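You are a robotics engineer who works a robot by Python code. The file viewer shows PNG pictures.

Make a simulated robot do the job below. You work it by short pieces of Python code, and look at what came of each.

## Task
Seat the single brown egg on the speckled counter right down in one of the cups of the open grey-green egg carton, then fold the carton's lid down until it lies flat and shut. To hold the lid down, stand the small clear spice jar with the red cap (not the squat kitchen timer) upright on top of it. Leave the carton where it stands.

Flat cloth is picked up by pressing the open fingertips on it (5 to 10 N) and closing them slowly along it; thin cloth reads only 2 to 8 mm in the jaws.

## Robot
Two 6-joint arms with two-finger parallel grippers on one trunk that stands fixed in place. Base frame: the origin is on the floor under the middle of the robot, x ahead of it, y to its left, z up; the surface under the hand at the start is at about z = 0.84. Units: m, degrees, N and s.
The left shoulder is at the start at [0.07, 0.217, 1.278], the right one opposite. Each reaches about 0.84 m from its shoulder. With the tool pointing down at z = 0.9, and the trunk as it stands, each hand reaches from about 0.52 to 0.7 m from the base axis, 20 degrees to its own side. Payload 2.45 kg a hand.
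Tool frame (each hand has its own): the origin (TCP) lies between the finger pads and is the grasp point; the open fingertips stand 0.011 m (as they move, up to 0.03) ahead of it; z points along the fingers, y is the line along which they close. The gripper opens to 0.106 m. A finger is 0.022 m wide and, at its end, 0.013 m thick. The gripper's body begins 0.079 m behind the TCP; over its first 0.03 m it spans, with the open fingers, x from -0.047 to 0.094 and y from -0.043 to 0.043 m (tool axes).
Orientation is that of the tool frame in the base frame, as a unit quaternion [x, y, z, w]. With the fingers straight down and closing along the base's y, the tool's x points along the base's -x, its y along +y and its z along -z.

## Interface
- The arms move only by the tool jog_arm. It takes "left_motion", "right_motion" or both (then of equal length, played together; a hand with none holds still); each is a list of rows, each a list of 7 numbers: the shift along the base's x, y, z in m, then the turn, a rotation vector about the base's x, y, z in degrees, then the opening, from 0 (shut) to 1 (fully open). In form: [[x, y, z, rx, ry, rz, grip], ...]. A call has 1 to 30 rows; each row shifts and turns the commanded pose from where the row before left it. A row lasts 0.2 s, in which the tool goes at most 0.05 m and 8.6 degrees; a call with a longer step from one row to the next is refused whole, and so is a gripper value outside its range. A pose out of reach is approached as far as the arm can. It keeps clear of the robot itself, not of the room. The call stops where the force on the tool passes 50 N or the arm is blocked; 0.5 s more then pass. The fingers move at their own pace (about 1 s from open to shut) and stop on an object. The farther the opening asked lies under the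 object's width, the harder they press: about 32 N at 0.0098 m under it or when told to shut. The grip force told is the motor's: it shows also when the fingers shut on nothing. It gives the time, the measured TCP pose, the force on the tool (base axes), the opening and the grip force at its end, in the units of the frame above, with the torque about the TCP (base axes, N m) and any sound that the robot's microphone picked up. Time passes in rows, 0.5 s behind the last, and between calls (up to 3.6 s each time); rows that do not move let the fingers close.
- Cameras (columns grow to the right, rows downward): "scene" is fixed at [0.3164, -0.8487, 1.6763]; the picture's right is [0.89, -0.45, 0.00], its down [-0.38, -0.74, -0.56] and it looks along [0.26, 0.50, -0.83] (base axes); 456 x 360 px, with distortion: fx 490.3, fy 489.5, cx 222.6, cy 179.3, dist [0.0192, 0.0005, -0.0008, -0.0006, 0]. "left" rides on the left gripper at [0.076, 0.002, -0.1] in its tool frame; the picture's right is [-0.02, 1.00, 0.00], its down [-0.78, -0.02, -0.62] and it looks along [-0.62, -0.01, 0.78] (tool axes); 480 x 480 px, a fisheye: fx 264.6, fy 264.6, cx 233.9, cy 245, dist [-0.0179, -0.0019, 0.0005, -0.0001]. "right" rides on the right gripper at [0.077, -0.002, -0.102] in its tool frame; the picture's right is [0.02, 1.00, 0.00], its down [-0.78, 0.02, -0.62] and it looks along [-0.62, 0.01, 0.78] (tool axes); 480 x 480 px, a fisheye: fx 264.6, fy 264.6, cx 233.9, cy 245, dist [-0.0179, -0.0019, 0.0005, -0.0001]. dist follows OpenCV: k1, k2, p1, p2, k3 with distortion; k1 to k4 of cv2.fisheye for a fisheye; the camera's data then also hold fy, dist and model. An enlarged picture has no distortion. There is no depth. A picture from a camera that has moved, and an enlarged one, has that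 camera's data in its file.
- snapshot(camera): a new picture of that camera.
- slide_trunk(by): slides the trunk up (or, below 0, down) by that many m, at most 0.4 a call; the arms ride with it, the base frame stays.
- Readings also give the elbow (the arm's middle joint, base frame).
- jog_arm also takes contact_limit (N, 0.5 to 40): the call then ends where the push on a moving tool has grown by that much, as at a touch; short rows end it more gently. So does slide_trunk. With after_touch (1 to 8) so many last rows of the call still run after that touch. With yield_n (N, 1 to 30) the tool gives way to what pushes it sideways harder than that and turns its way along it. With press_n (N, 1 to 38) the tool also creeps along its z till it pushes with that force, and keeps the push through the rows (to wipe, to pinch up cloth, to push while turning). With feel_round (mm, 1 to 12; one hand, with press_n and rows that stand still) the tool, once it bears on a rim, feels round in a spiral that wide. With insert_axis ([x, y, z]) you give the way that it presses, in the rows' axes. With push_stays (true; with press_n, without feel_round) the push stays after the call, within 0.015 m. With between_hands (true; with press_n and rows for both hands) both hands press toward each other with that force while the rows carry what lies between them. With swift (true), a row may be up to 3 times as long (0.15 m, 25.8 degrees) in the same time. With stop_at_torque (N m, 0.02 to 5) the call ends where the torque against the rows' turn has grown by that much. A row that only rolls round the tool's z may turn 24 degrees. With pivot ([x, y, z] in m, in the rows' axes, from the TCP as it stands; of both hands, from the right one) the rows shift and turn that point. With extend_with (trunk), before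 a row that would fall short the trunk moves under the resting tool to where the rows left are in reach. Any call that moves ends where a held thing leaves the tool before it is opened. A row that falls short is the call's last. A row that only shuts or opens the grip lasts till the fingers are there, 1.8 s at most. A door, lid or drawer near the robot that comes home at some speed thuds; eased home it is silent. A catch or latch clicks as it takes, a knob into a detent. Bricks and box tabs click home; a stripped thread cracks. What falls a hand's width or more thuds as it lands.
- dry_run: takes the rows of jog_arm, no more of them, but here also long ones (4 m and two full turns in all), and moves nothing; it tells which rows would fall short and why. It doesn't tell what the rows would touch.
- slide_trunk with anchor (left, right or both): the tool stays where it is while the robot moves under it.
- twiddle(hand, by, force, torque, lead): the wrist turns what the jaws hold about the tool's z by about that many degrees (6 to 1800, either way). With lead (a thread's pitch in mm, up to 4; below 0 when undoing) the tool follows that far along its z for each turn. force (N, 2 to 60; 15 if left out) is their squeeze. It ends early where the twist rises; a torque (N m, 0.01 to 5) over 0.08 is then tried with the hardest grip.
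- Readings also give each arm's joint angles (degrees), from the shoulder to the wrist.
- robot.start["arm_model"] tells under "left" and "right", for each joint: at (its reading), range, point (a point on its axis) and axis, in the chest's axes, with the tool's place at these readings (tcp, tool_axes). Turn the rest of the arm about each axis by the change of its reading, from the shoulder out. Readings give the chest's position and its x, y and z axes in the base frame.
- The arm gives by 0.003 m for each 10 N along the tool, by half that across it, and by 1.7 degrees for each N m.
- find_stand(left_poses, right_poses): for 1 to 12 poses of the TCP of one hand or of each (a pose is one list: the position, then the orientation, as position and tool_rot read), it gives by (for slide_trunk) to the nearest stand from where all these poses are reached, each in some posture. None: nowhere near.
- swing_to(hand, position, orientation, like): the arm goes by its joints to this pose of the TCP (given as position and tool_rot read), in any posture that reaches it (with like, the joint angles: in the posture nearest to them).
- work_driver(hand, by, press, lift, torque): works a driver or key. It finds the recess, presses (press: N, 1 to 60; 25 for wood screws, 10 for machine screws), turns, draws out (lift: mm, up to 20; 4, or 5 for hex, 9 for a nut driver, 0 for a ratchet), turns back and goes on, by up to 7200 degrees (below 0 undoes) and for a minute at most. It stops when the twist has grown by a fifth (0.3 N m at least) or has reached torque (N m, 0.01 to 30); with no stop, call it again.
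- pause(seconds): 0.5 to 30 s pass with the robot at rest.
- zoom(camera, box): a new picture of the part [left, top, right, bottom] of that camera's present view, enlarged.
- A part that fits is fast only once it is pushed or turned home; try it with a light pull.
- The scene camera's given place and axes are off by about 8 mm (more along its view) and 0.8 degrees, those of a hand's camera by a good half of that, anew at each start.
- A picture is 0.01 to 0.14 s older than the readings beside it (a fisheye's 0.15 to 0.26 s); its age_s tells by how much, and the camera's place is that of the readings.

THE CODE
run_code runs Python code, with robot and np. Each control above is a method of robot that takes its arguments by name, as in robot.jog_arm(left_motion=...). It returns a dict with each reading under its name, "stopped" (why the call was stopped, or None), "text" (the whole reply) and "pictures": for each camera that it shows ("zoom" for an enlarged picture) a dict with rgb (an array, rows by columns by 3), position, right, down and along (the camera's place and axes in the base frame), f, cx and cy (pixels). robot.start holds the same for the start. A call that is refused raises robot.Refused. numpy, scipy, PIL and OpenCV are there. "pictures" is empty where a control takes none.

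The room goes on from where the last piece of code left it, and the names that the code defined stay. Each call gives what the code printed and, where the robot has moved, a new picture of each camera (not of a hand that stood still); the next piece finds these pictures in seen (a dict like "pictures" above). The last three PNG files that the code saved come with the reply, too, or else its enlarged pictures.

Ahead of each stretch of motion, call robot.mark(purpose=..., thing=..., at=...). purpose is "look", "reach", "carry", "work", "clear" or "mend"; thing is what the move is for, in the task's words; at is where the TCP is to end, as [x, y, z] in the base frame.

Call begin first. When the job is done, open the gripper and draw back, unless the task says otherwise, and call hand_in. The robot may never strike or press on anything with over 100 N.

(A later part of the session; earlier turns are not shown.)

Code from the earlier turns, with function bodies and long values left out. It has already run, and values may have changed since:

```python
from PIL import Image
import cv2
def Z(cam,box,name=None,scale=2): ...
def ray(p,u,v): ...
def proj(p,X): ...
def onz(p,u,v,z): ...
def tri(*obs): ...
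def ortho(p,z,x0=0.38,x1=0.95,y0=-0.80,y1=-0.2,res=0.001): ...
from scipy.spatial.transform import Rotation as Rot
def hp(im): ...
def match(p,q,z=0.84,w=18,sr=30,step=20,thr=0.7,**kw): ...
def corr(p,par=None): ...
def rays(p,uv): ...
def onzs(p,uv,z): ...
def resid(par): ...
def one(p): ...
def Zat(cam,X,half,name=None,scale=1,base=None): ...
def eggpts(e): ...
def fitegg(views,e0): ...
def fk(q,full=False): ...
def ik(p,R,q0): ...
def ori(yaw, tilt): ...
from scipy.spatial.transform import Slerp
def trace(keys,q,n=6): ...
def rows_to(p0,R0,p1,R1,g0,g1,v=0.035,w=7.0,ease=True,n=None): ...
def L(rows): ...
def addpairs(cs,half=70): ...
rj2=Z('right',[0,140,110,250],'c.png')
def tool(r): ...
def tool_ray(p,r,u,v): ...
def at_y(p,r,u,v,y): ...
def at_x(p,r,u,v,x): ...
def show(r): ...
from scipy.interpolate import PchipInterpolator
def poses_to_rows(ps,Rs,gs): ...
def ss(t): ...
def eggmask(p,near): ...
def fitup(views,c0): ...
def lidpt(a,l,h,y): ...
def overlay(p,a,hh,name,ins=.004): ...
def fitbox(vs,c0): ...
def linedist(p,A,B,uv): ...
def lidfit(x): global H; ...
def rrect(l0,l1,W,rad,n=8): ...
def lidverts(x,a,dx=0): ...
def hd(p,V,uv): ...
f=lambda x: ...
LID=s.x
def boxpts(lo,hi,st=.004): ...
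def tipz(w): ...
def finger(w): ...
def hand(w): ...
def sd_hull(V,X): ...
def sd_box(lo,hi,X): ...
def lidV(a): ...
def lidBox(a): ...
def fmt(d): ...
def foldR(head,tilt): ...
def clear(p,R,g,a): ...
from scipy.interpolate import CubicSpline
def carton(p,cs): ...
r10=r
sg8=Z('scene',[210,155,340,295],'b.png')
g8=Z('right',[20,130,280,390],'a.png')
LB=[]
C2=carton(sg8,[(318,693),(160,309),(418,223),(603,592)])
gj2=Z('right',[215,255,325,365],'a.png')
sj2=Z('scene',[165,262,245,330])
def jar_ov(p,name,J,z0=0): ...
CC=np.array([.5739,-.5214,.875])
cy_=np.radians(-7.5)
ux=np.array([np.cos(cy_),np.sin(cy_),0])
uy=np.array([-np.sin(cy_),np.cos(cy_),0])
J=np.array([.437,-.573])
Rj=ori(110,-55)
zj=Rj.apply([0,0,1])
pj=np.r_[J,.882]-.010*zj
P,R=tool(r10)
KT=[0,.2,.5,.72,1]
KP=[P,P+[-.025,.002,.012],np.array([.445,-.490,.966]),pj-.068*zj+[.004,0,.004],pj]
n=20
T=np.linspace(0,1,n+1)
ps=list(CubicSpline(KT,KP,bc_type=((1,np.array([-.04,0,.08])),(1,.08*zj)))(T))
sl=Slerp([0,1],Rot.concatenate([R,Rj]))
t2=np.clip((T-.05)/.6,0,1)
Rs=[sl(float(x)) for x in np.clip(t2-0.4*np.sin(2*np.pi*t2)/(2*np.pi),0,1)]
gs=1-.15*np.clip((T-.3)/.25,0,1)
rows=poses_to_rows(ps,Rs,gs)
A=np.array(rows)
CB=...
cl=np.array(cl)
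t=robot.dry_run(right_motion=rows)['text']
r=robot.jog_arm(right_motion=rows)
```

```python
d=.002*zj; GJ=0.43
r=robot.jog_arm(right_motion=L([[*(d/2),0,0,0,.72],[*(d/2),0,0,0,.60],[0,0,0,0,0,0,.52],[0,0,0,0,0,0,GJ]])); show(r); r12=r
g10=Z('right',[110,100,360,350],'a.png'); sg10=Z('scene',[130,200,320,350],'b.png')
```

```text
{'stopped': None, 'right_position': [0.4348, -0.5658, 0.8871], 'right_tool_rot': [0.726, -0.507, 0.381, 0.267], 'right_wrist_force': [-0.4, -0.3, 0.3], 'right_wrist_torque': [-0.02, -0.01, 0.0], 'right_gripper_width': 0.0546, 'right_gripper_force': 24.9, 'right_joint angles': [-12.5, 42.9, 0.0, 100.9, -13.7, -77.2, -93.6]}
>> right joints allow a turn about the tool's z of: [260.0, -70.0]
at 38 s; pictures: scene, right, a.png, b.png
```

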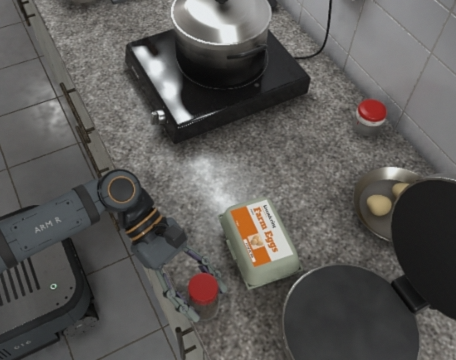

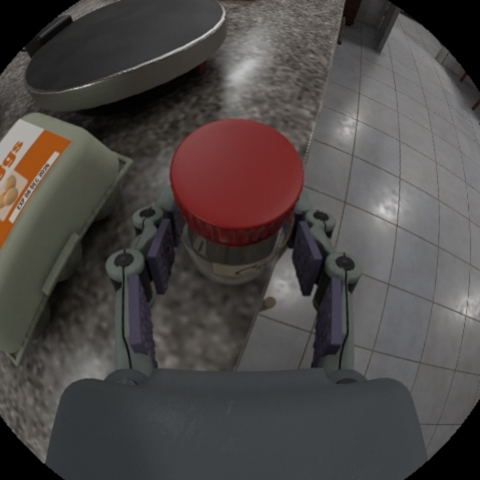

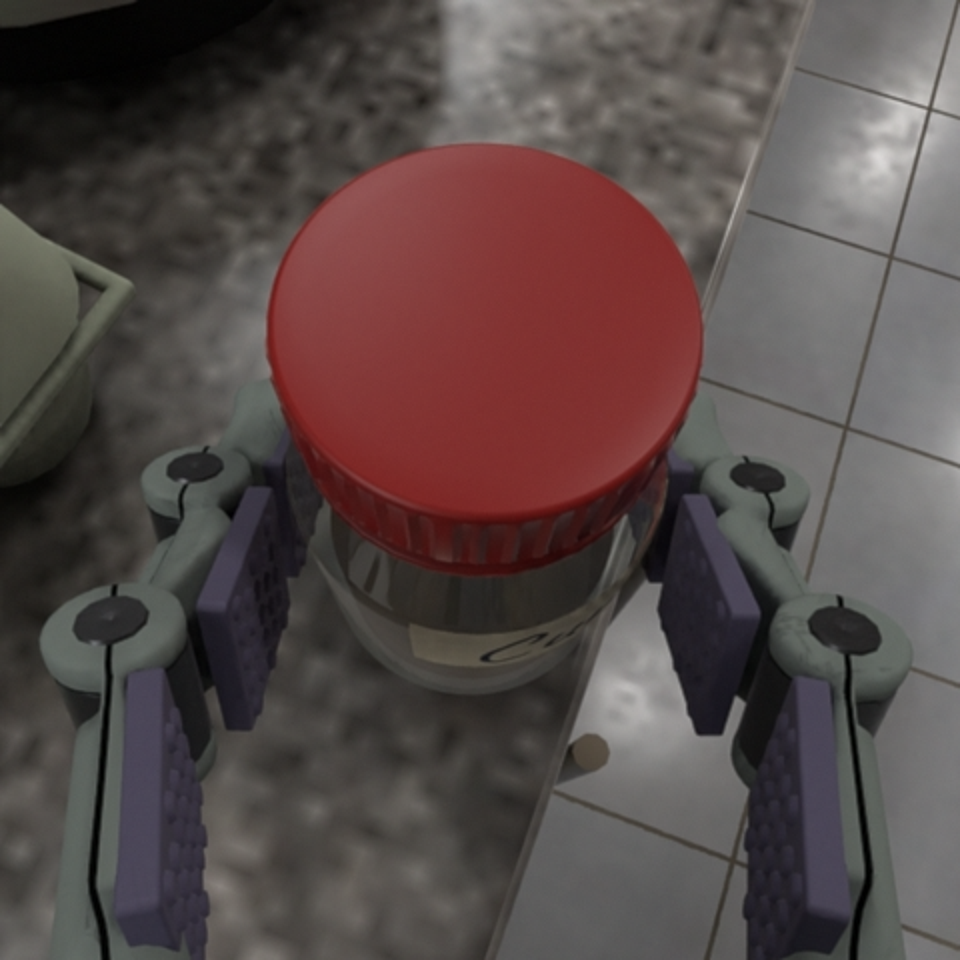

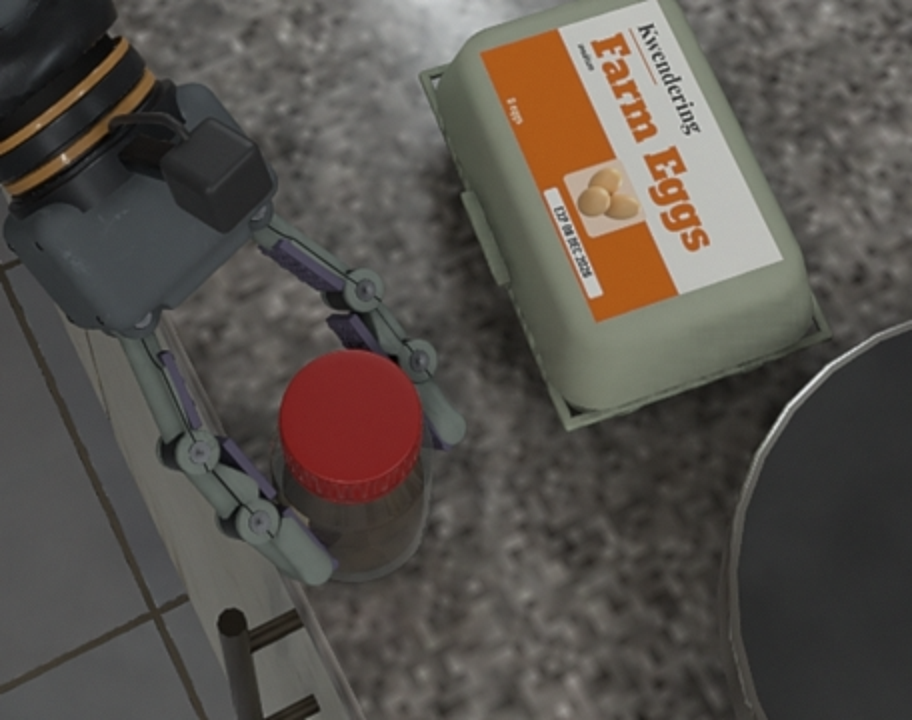

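```python
P,R=tool(r12); dxy=np.array([.136,.051])
n=16;T=np.linspace(0,1,n+1)
dz=PchipInterpolator([0,.0625,.3,.5,.75,1],[0,.008,.083,.106,.103,.082])(T); s=ss((T-.22)/.70)
ps=[P+np.r_[dxy*s[i],dz[i]] for i in range(n+1)]
th=np.linspace(0,2*np.pi,40); ring=np.c_[J[0]+.028*np.cos(th),J[1]+.028*np.sin(th),th*0+.842]
c=[sd_hull(CB,ring+p-P).min() for p in ps]; print(np.round(np.array(c)*1000))
rows=poses_to_rows(ps,[R]*(n+1),[GJ]*(n+1)); t=robot.dry_run(right_motion=rows)['text']; print(t)
if min(c)>.008 and 'every row' in t:
    robot.mark(purpose='carry',thing='spice jar with the red cap',at=[float(x) for x in P+np.r_[dxy,.070]])
    r=robot.jog_arm(right_motion=rows); show(r); r13=r
    g11=Z('right',[110,100,360,350],'a.png'); sg11=Z('scene',[190,160,330,300],'b.png')
```

```text
[41. 41. 41. 42. 49. 49. 45. 37. 35. 35. 34. 33. 32. 29. 25. 18. 11.]
every row is in reach
{'stopped': None, 'right_position': [0.5702, -0.5139, 0.968], 'right_tool_rot': [0.726, -0.507, 0.38, 0.267], 'right_wrist_force': [0.4, 0.6, 0.0], 'right_wrist_torque': [0.05, 0.03, 0.0], 'right_gripper_width': 0.0546, 'right_gripper_force': 24.4, 'right_joint angles': [19.6, 22.0, 0.0, 86.8, -29.0, -82.9, -115.9]}
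>> right joints allow a turn about the tool's z of: [280.0, -50.0]
at 42 s; pictures: scene, right, a.png, b.png
```

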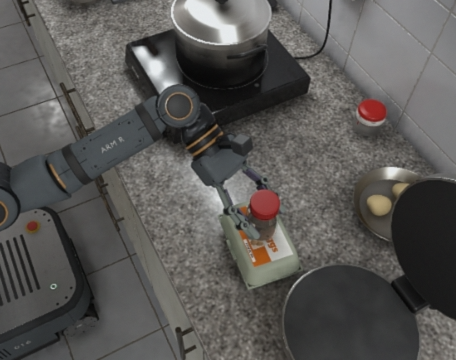

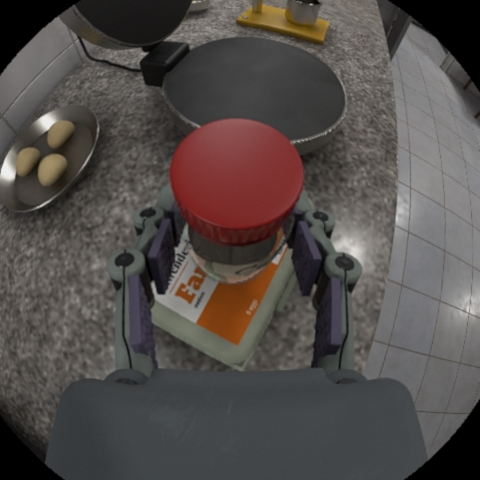

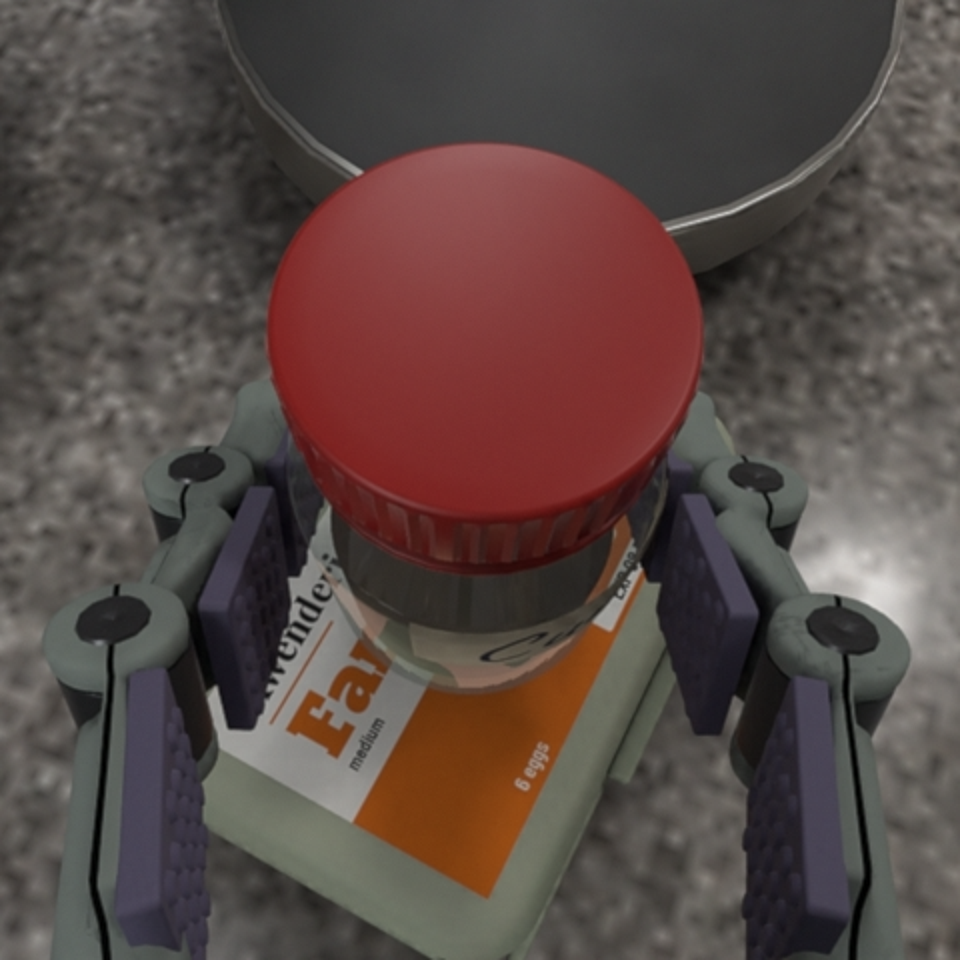

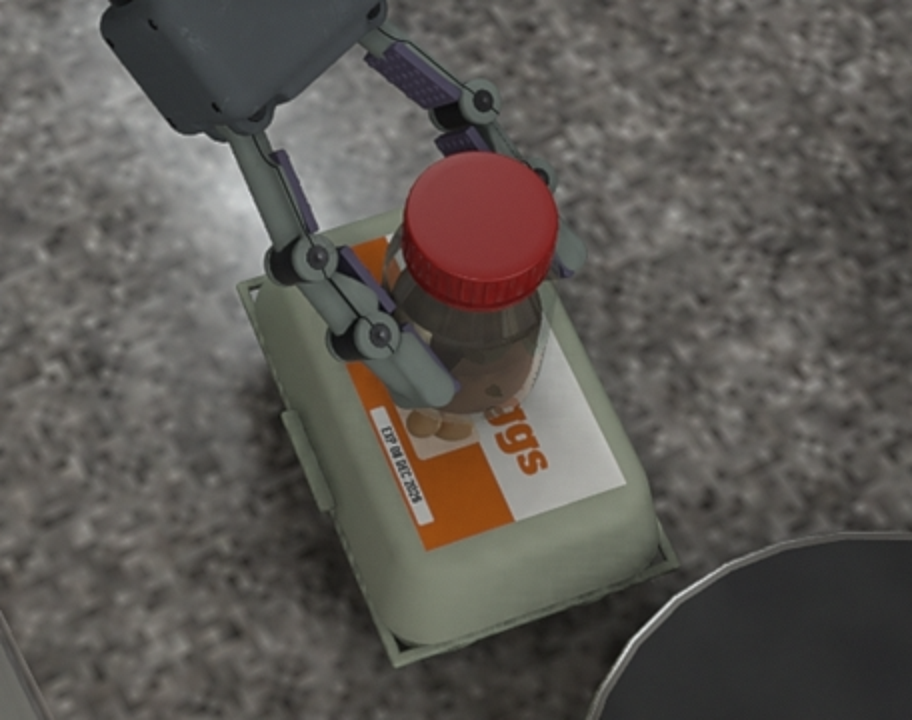

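```python
rows=[[0,0,-z,0,0,0,GJ] for z in [.003,.003,.002]+[.001]*9]
r=robot.jog_arm(right_motion=rows,contact_limit=2.5); show(r); r14=r
sg12=Z('scene',[190,160,330,300],'b.png')
```

```text
{'stopped': "stopped in row 11 (right hand): the force on the tool changed by as much as was asked; the commanded pose now lies on the row's line, as far along as the tool got", 'right_position': [0.5703, -0.5144, 0.9566], 'right_tool_rot': [0.726, -0.507, 0.38, 0.268], 'right_wrist_force': [-0.4, -0.2, -0.4], 'right_wrist_torque': [0.0, -0.01, -0.04], 'right_gripper_width': 0.0546, 'right_gripper_force': 24.7, 'right_joint angles': [19.3, 21.5, 0.0, 85.3, -29.7, -81.5, -114.9]}
>> right joints allow a turn about the tool's z of: [280.0, -50.0]
>> stopped in row 11 (right hand): the force on the tool changed by as much as was asked; the commanded pose now lies on the row's line, as far along as the tool got
at 44 s; pictures: scene, right, b.png
```

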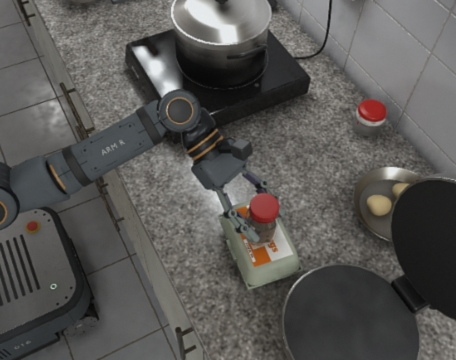

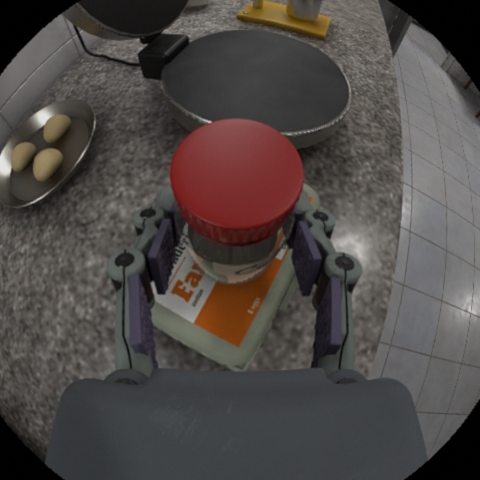

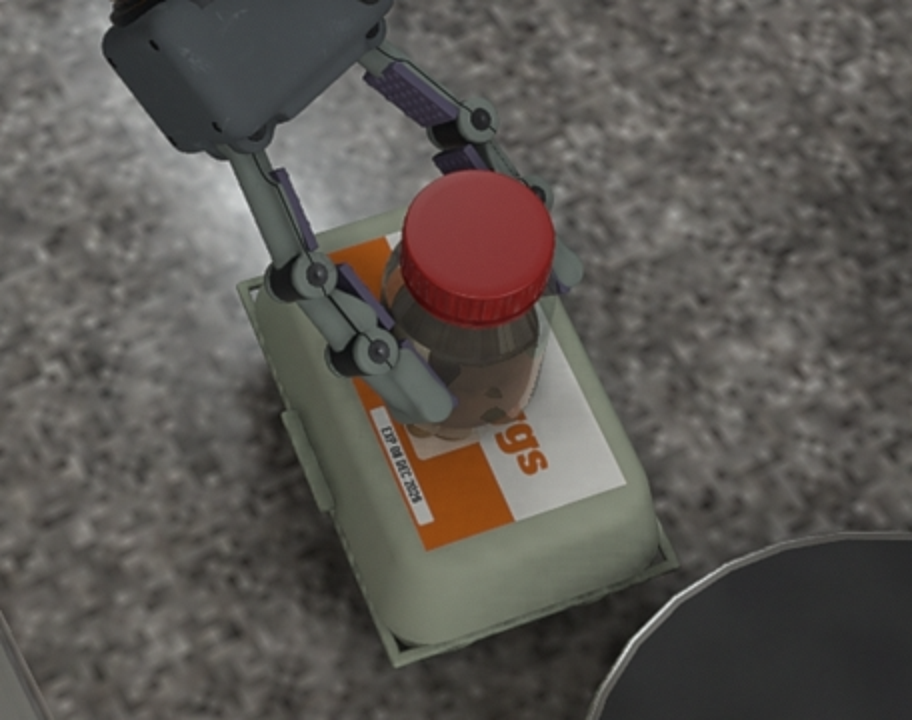

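```python
P,R=tool(r14); pe=P-.13*zj
rows=L([[0,0,0,0,0,0,g] for g in (.50,.58,.70,.82,.90)]+rows_to(P,R,pe,R,.9,1,n=8))
t=robot.dry_run(right_motion=rows)['text']; print(t)
if 'every row' in t:
    robot.mark(purpose='clear',thing='spice jar with the red cap',at=[float(x) for x in pe])
    r=robot.jog_arm(right_motion=rows); show(r)
    r=robot.pause(seconds=1.5)
    g13=Z('right',[150,50,320,220],'a.png'); sg13=Z('scene',[190,160,330,300],'b.png')
```

```text
every row is in reach
{'stopped': None, 'right_position': [0.5331, -0.4127, 1.032], 'right_tool_rot': [0.726, -0.507, 0.38, 0.269], 'right_wrist_force': [0.2, 0.2, 0.1], 'right_wrist_torque': [-0.02, 0.0, 0.03], 'right_gripper_width': 0.1038, 'right_gripper_force': 0.0, 'right_joint angles': [17.0, 7.2, 0.0, 106.5, -44.0, -96.1, -126.9]}
>> right joints allow a turn about the tool's z of: [290.0, -40.0]
at 50 s; pictures: scene, right, a.png, b.png
```

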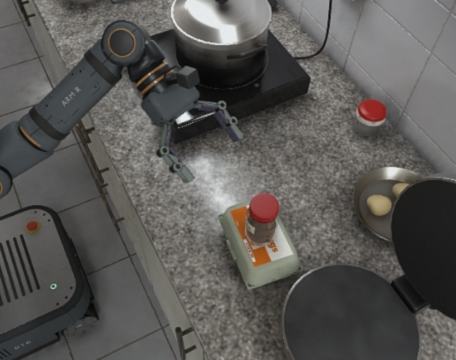

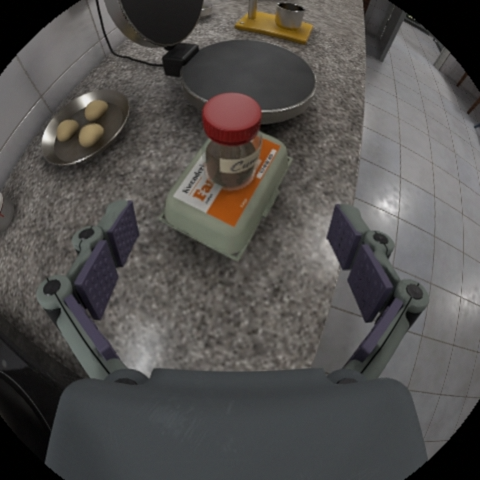

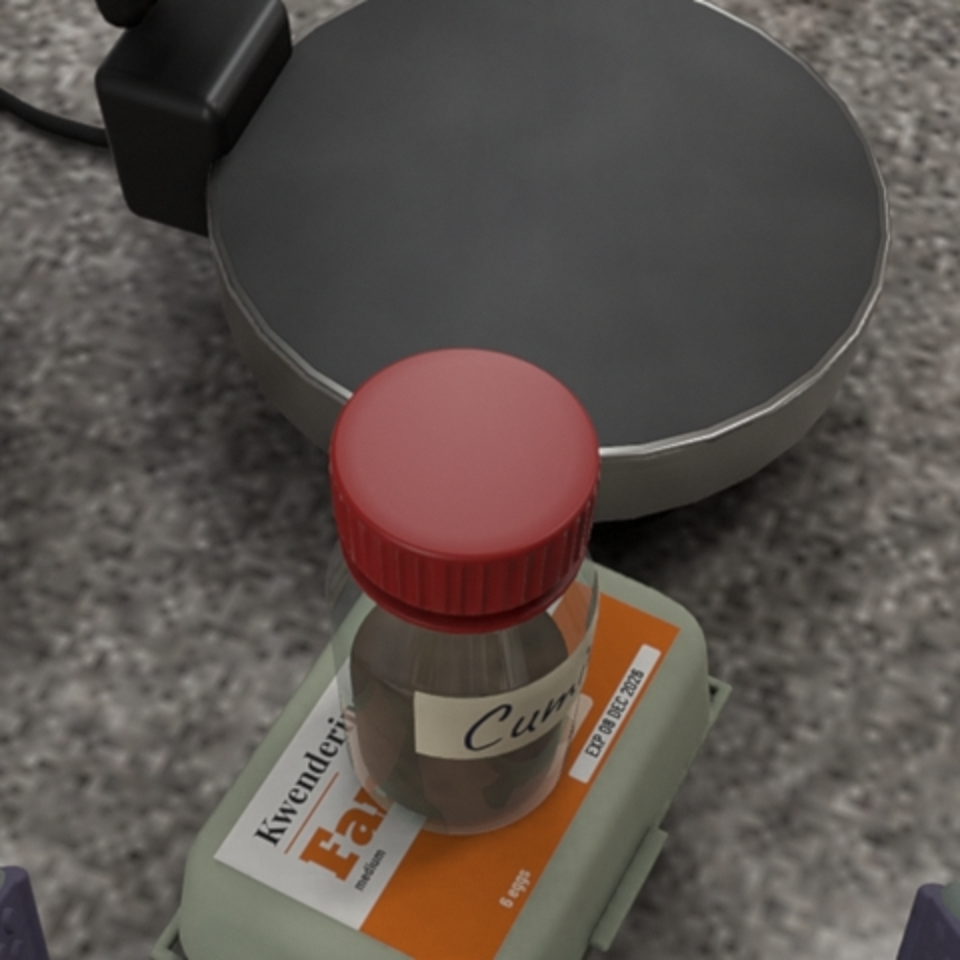

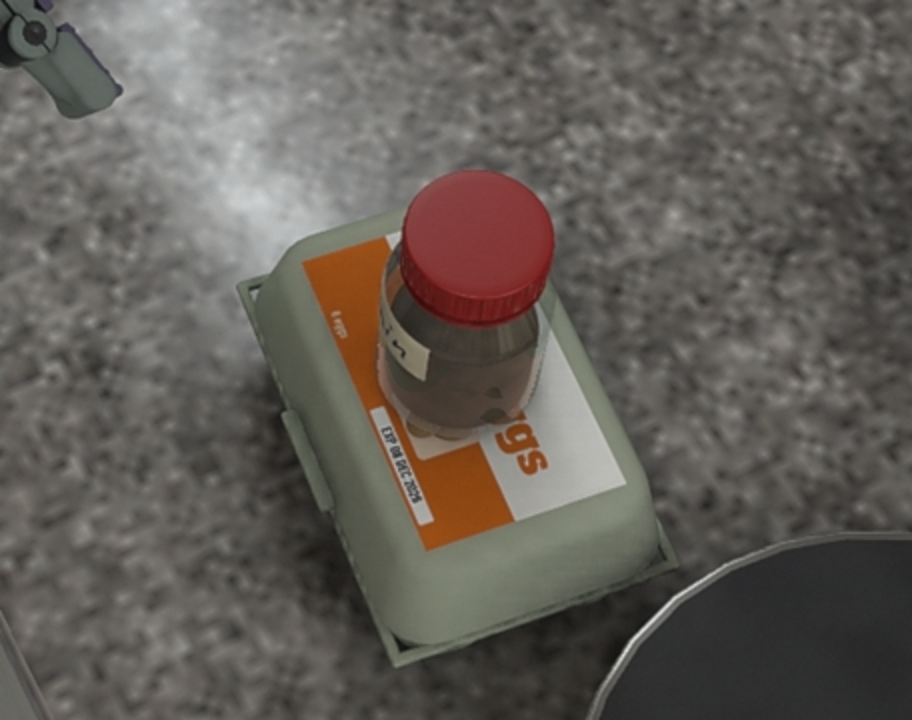

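Request:
hand_in()

```text
Handed in.
```

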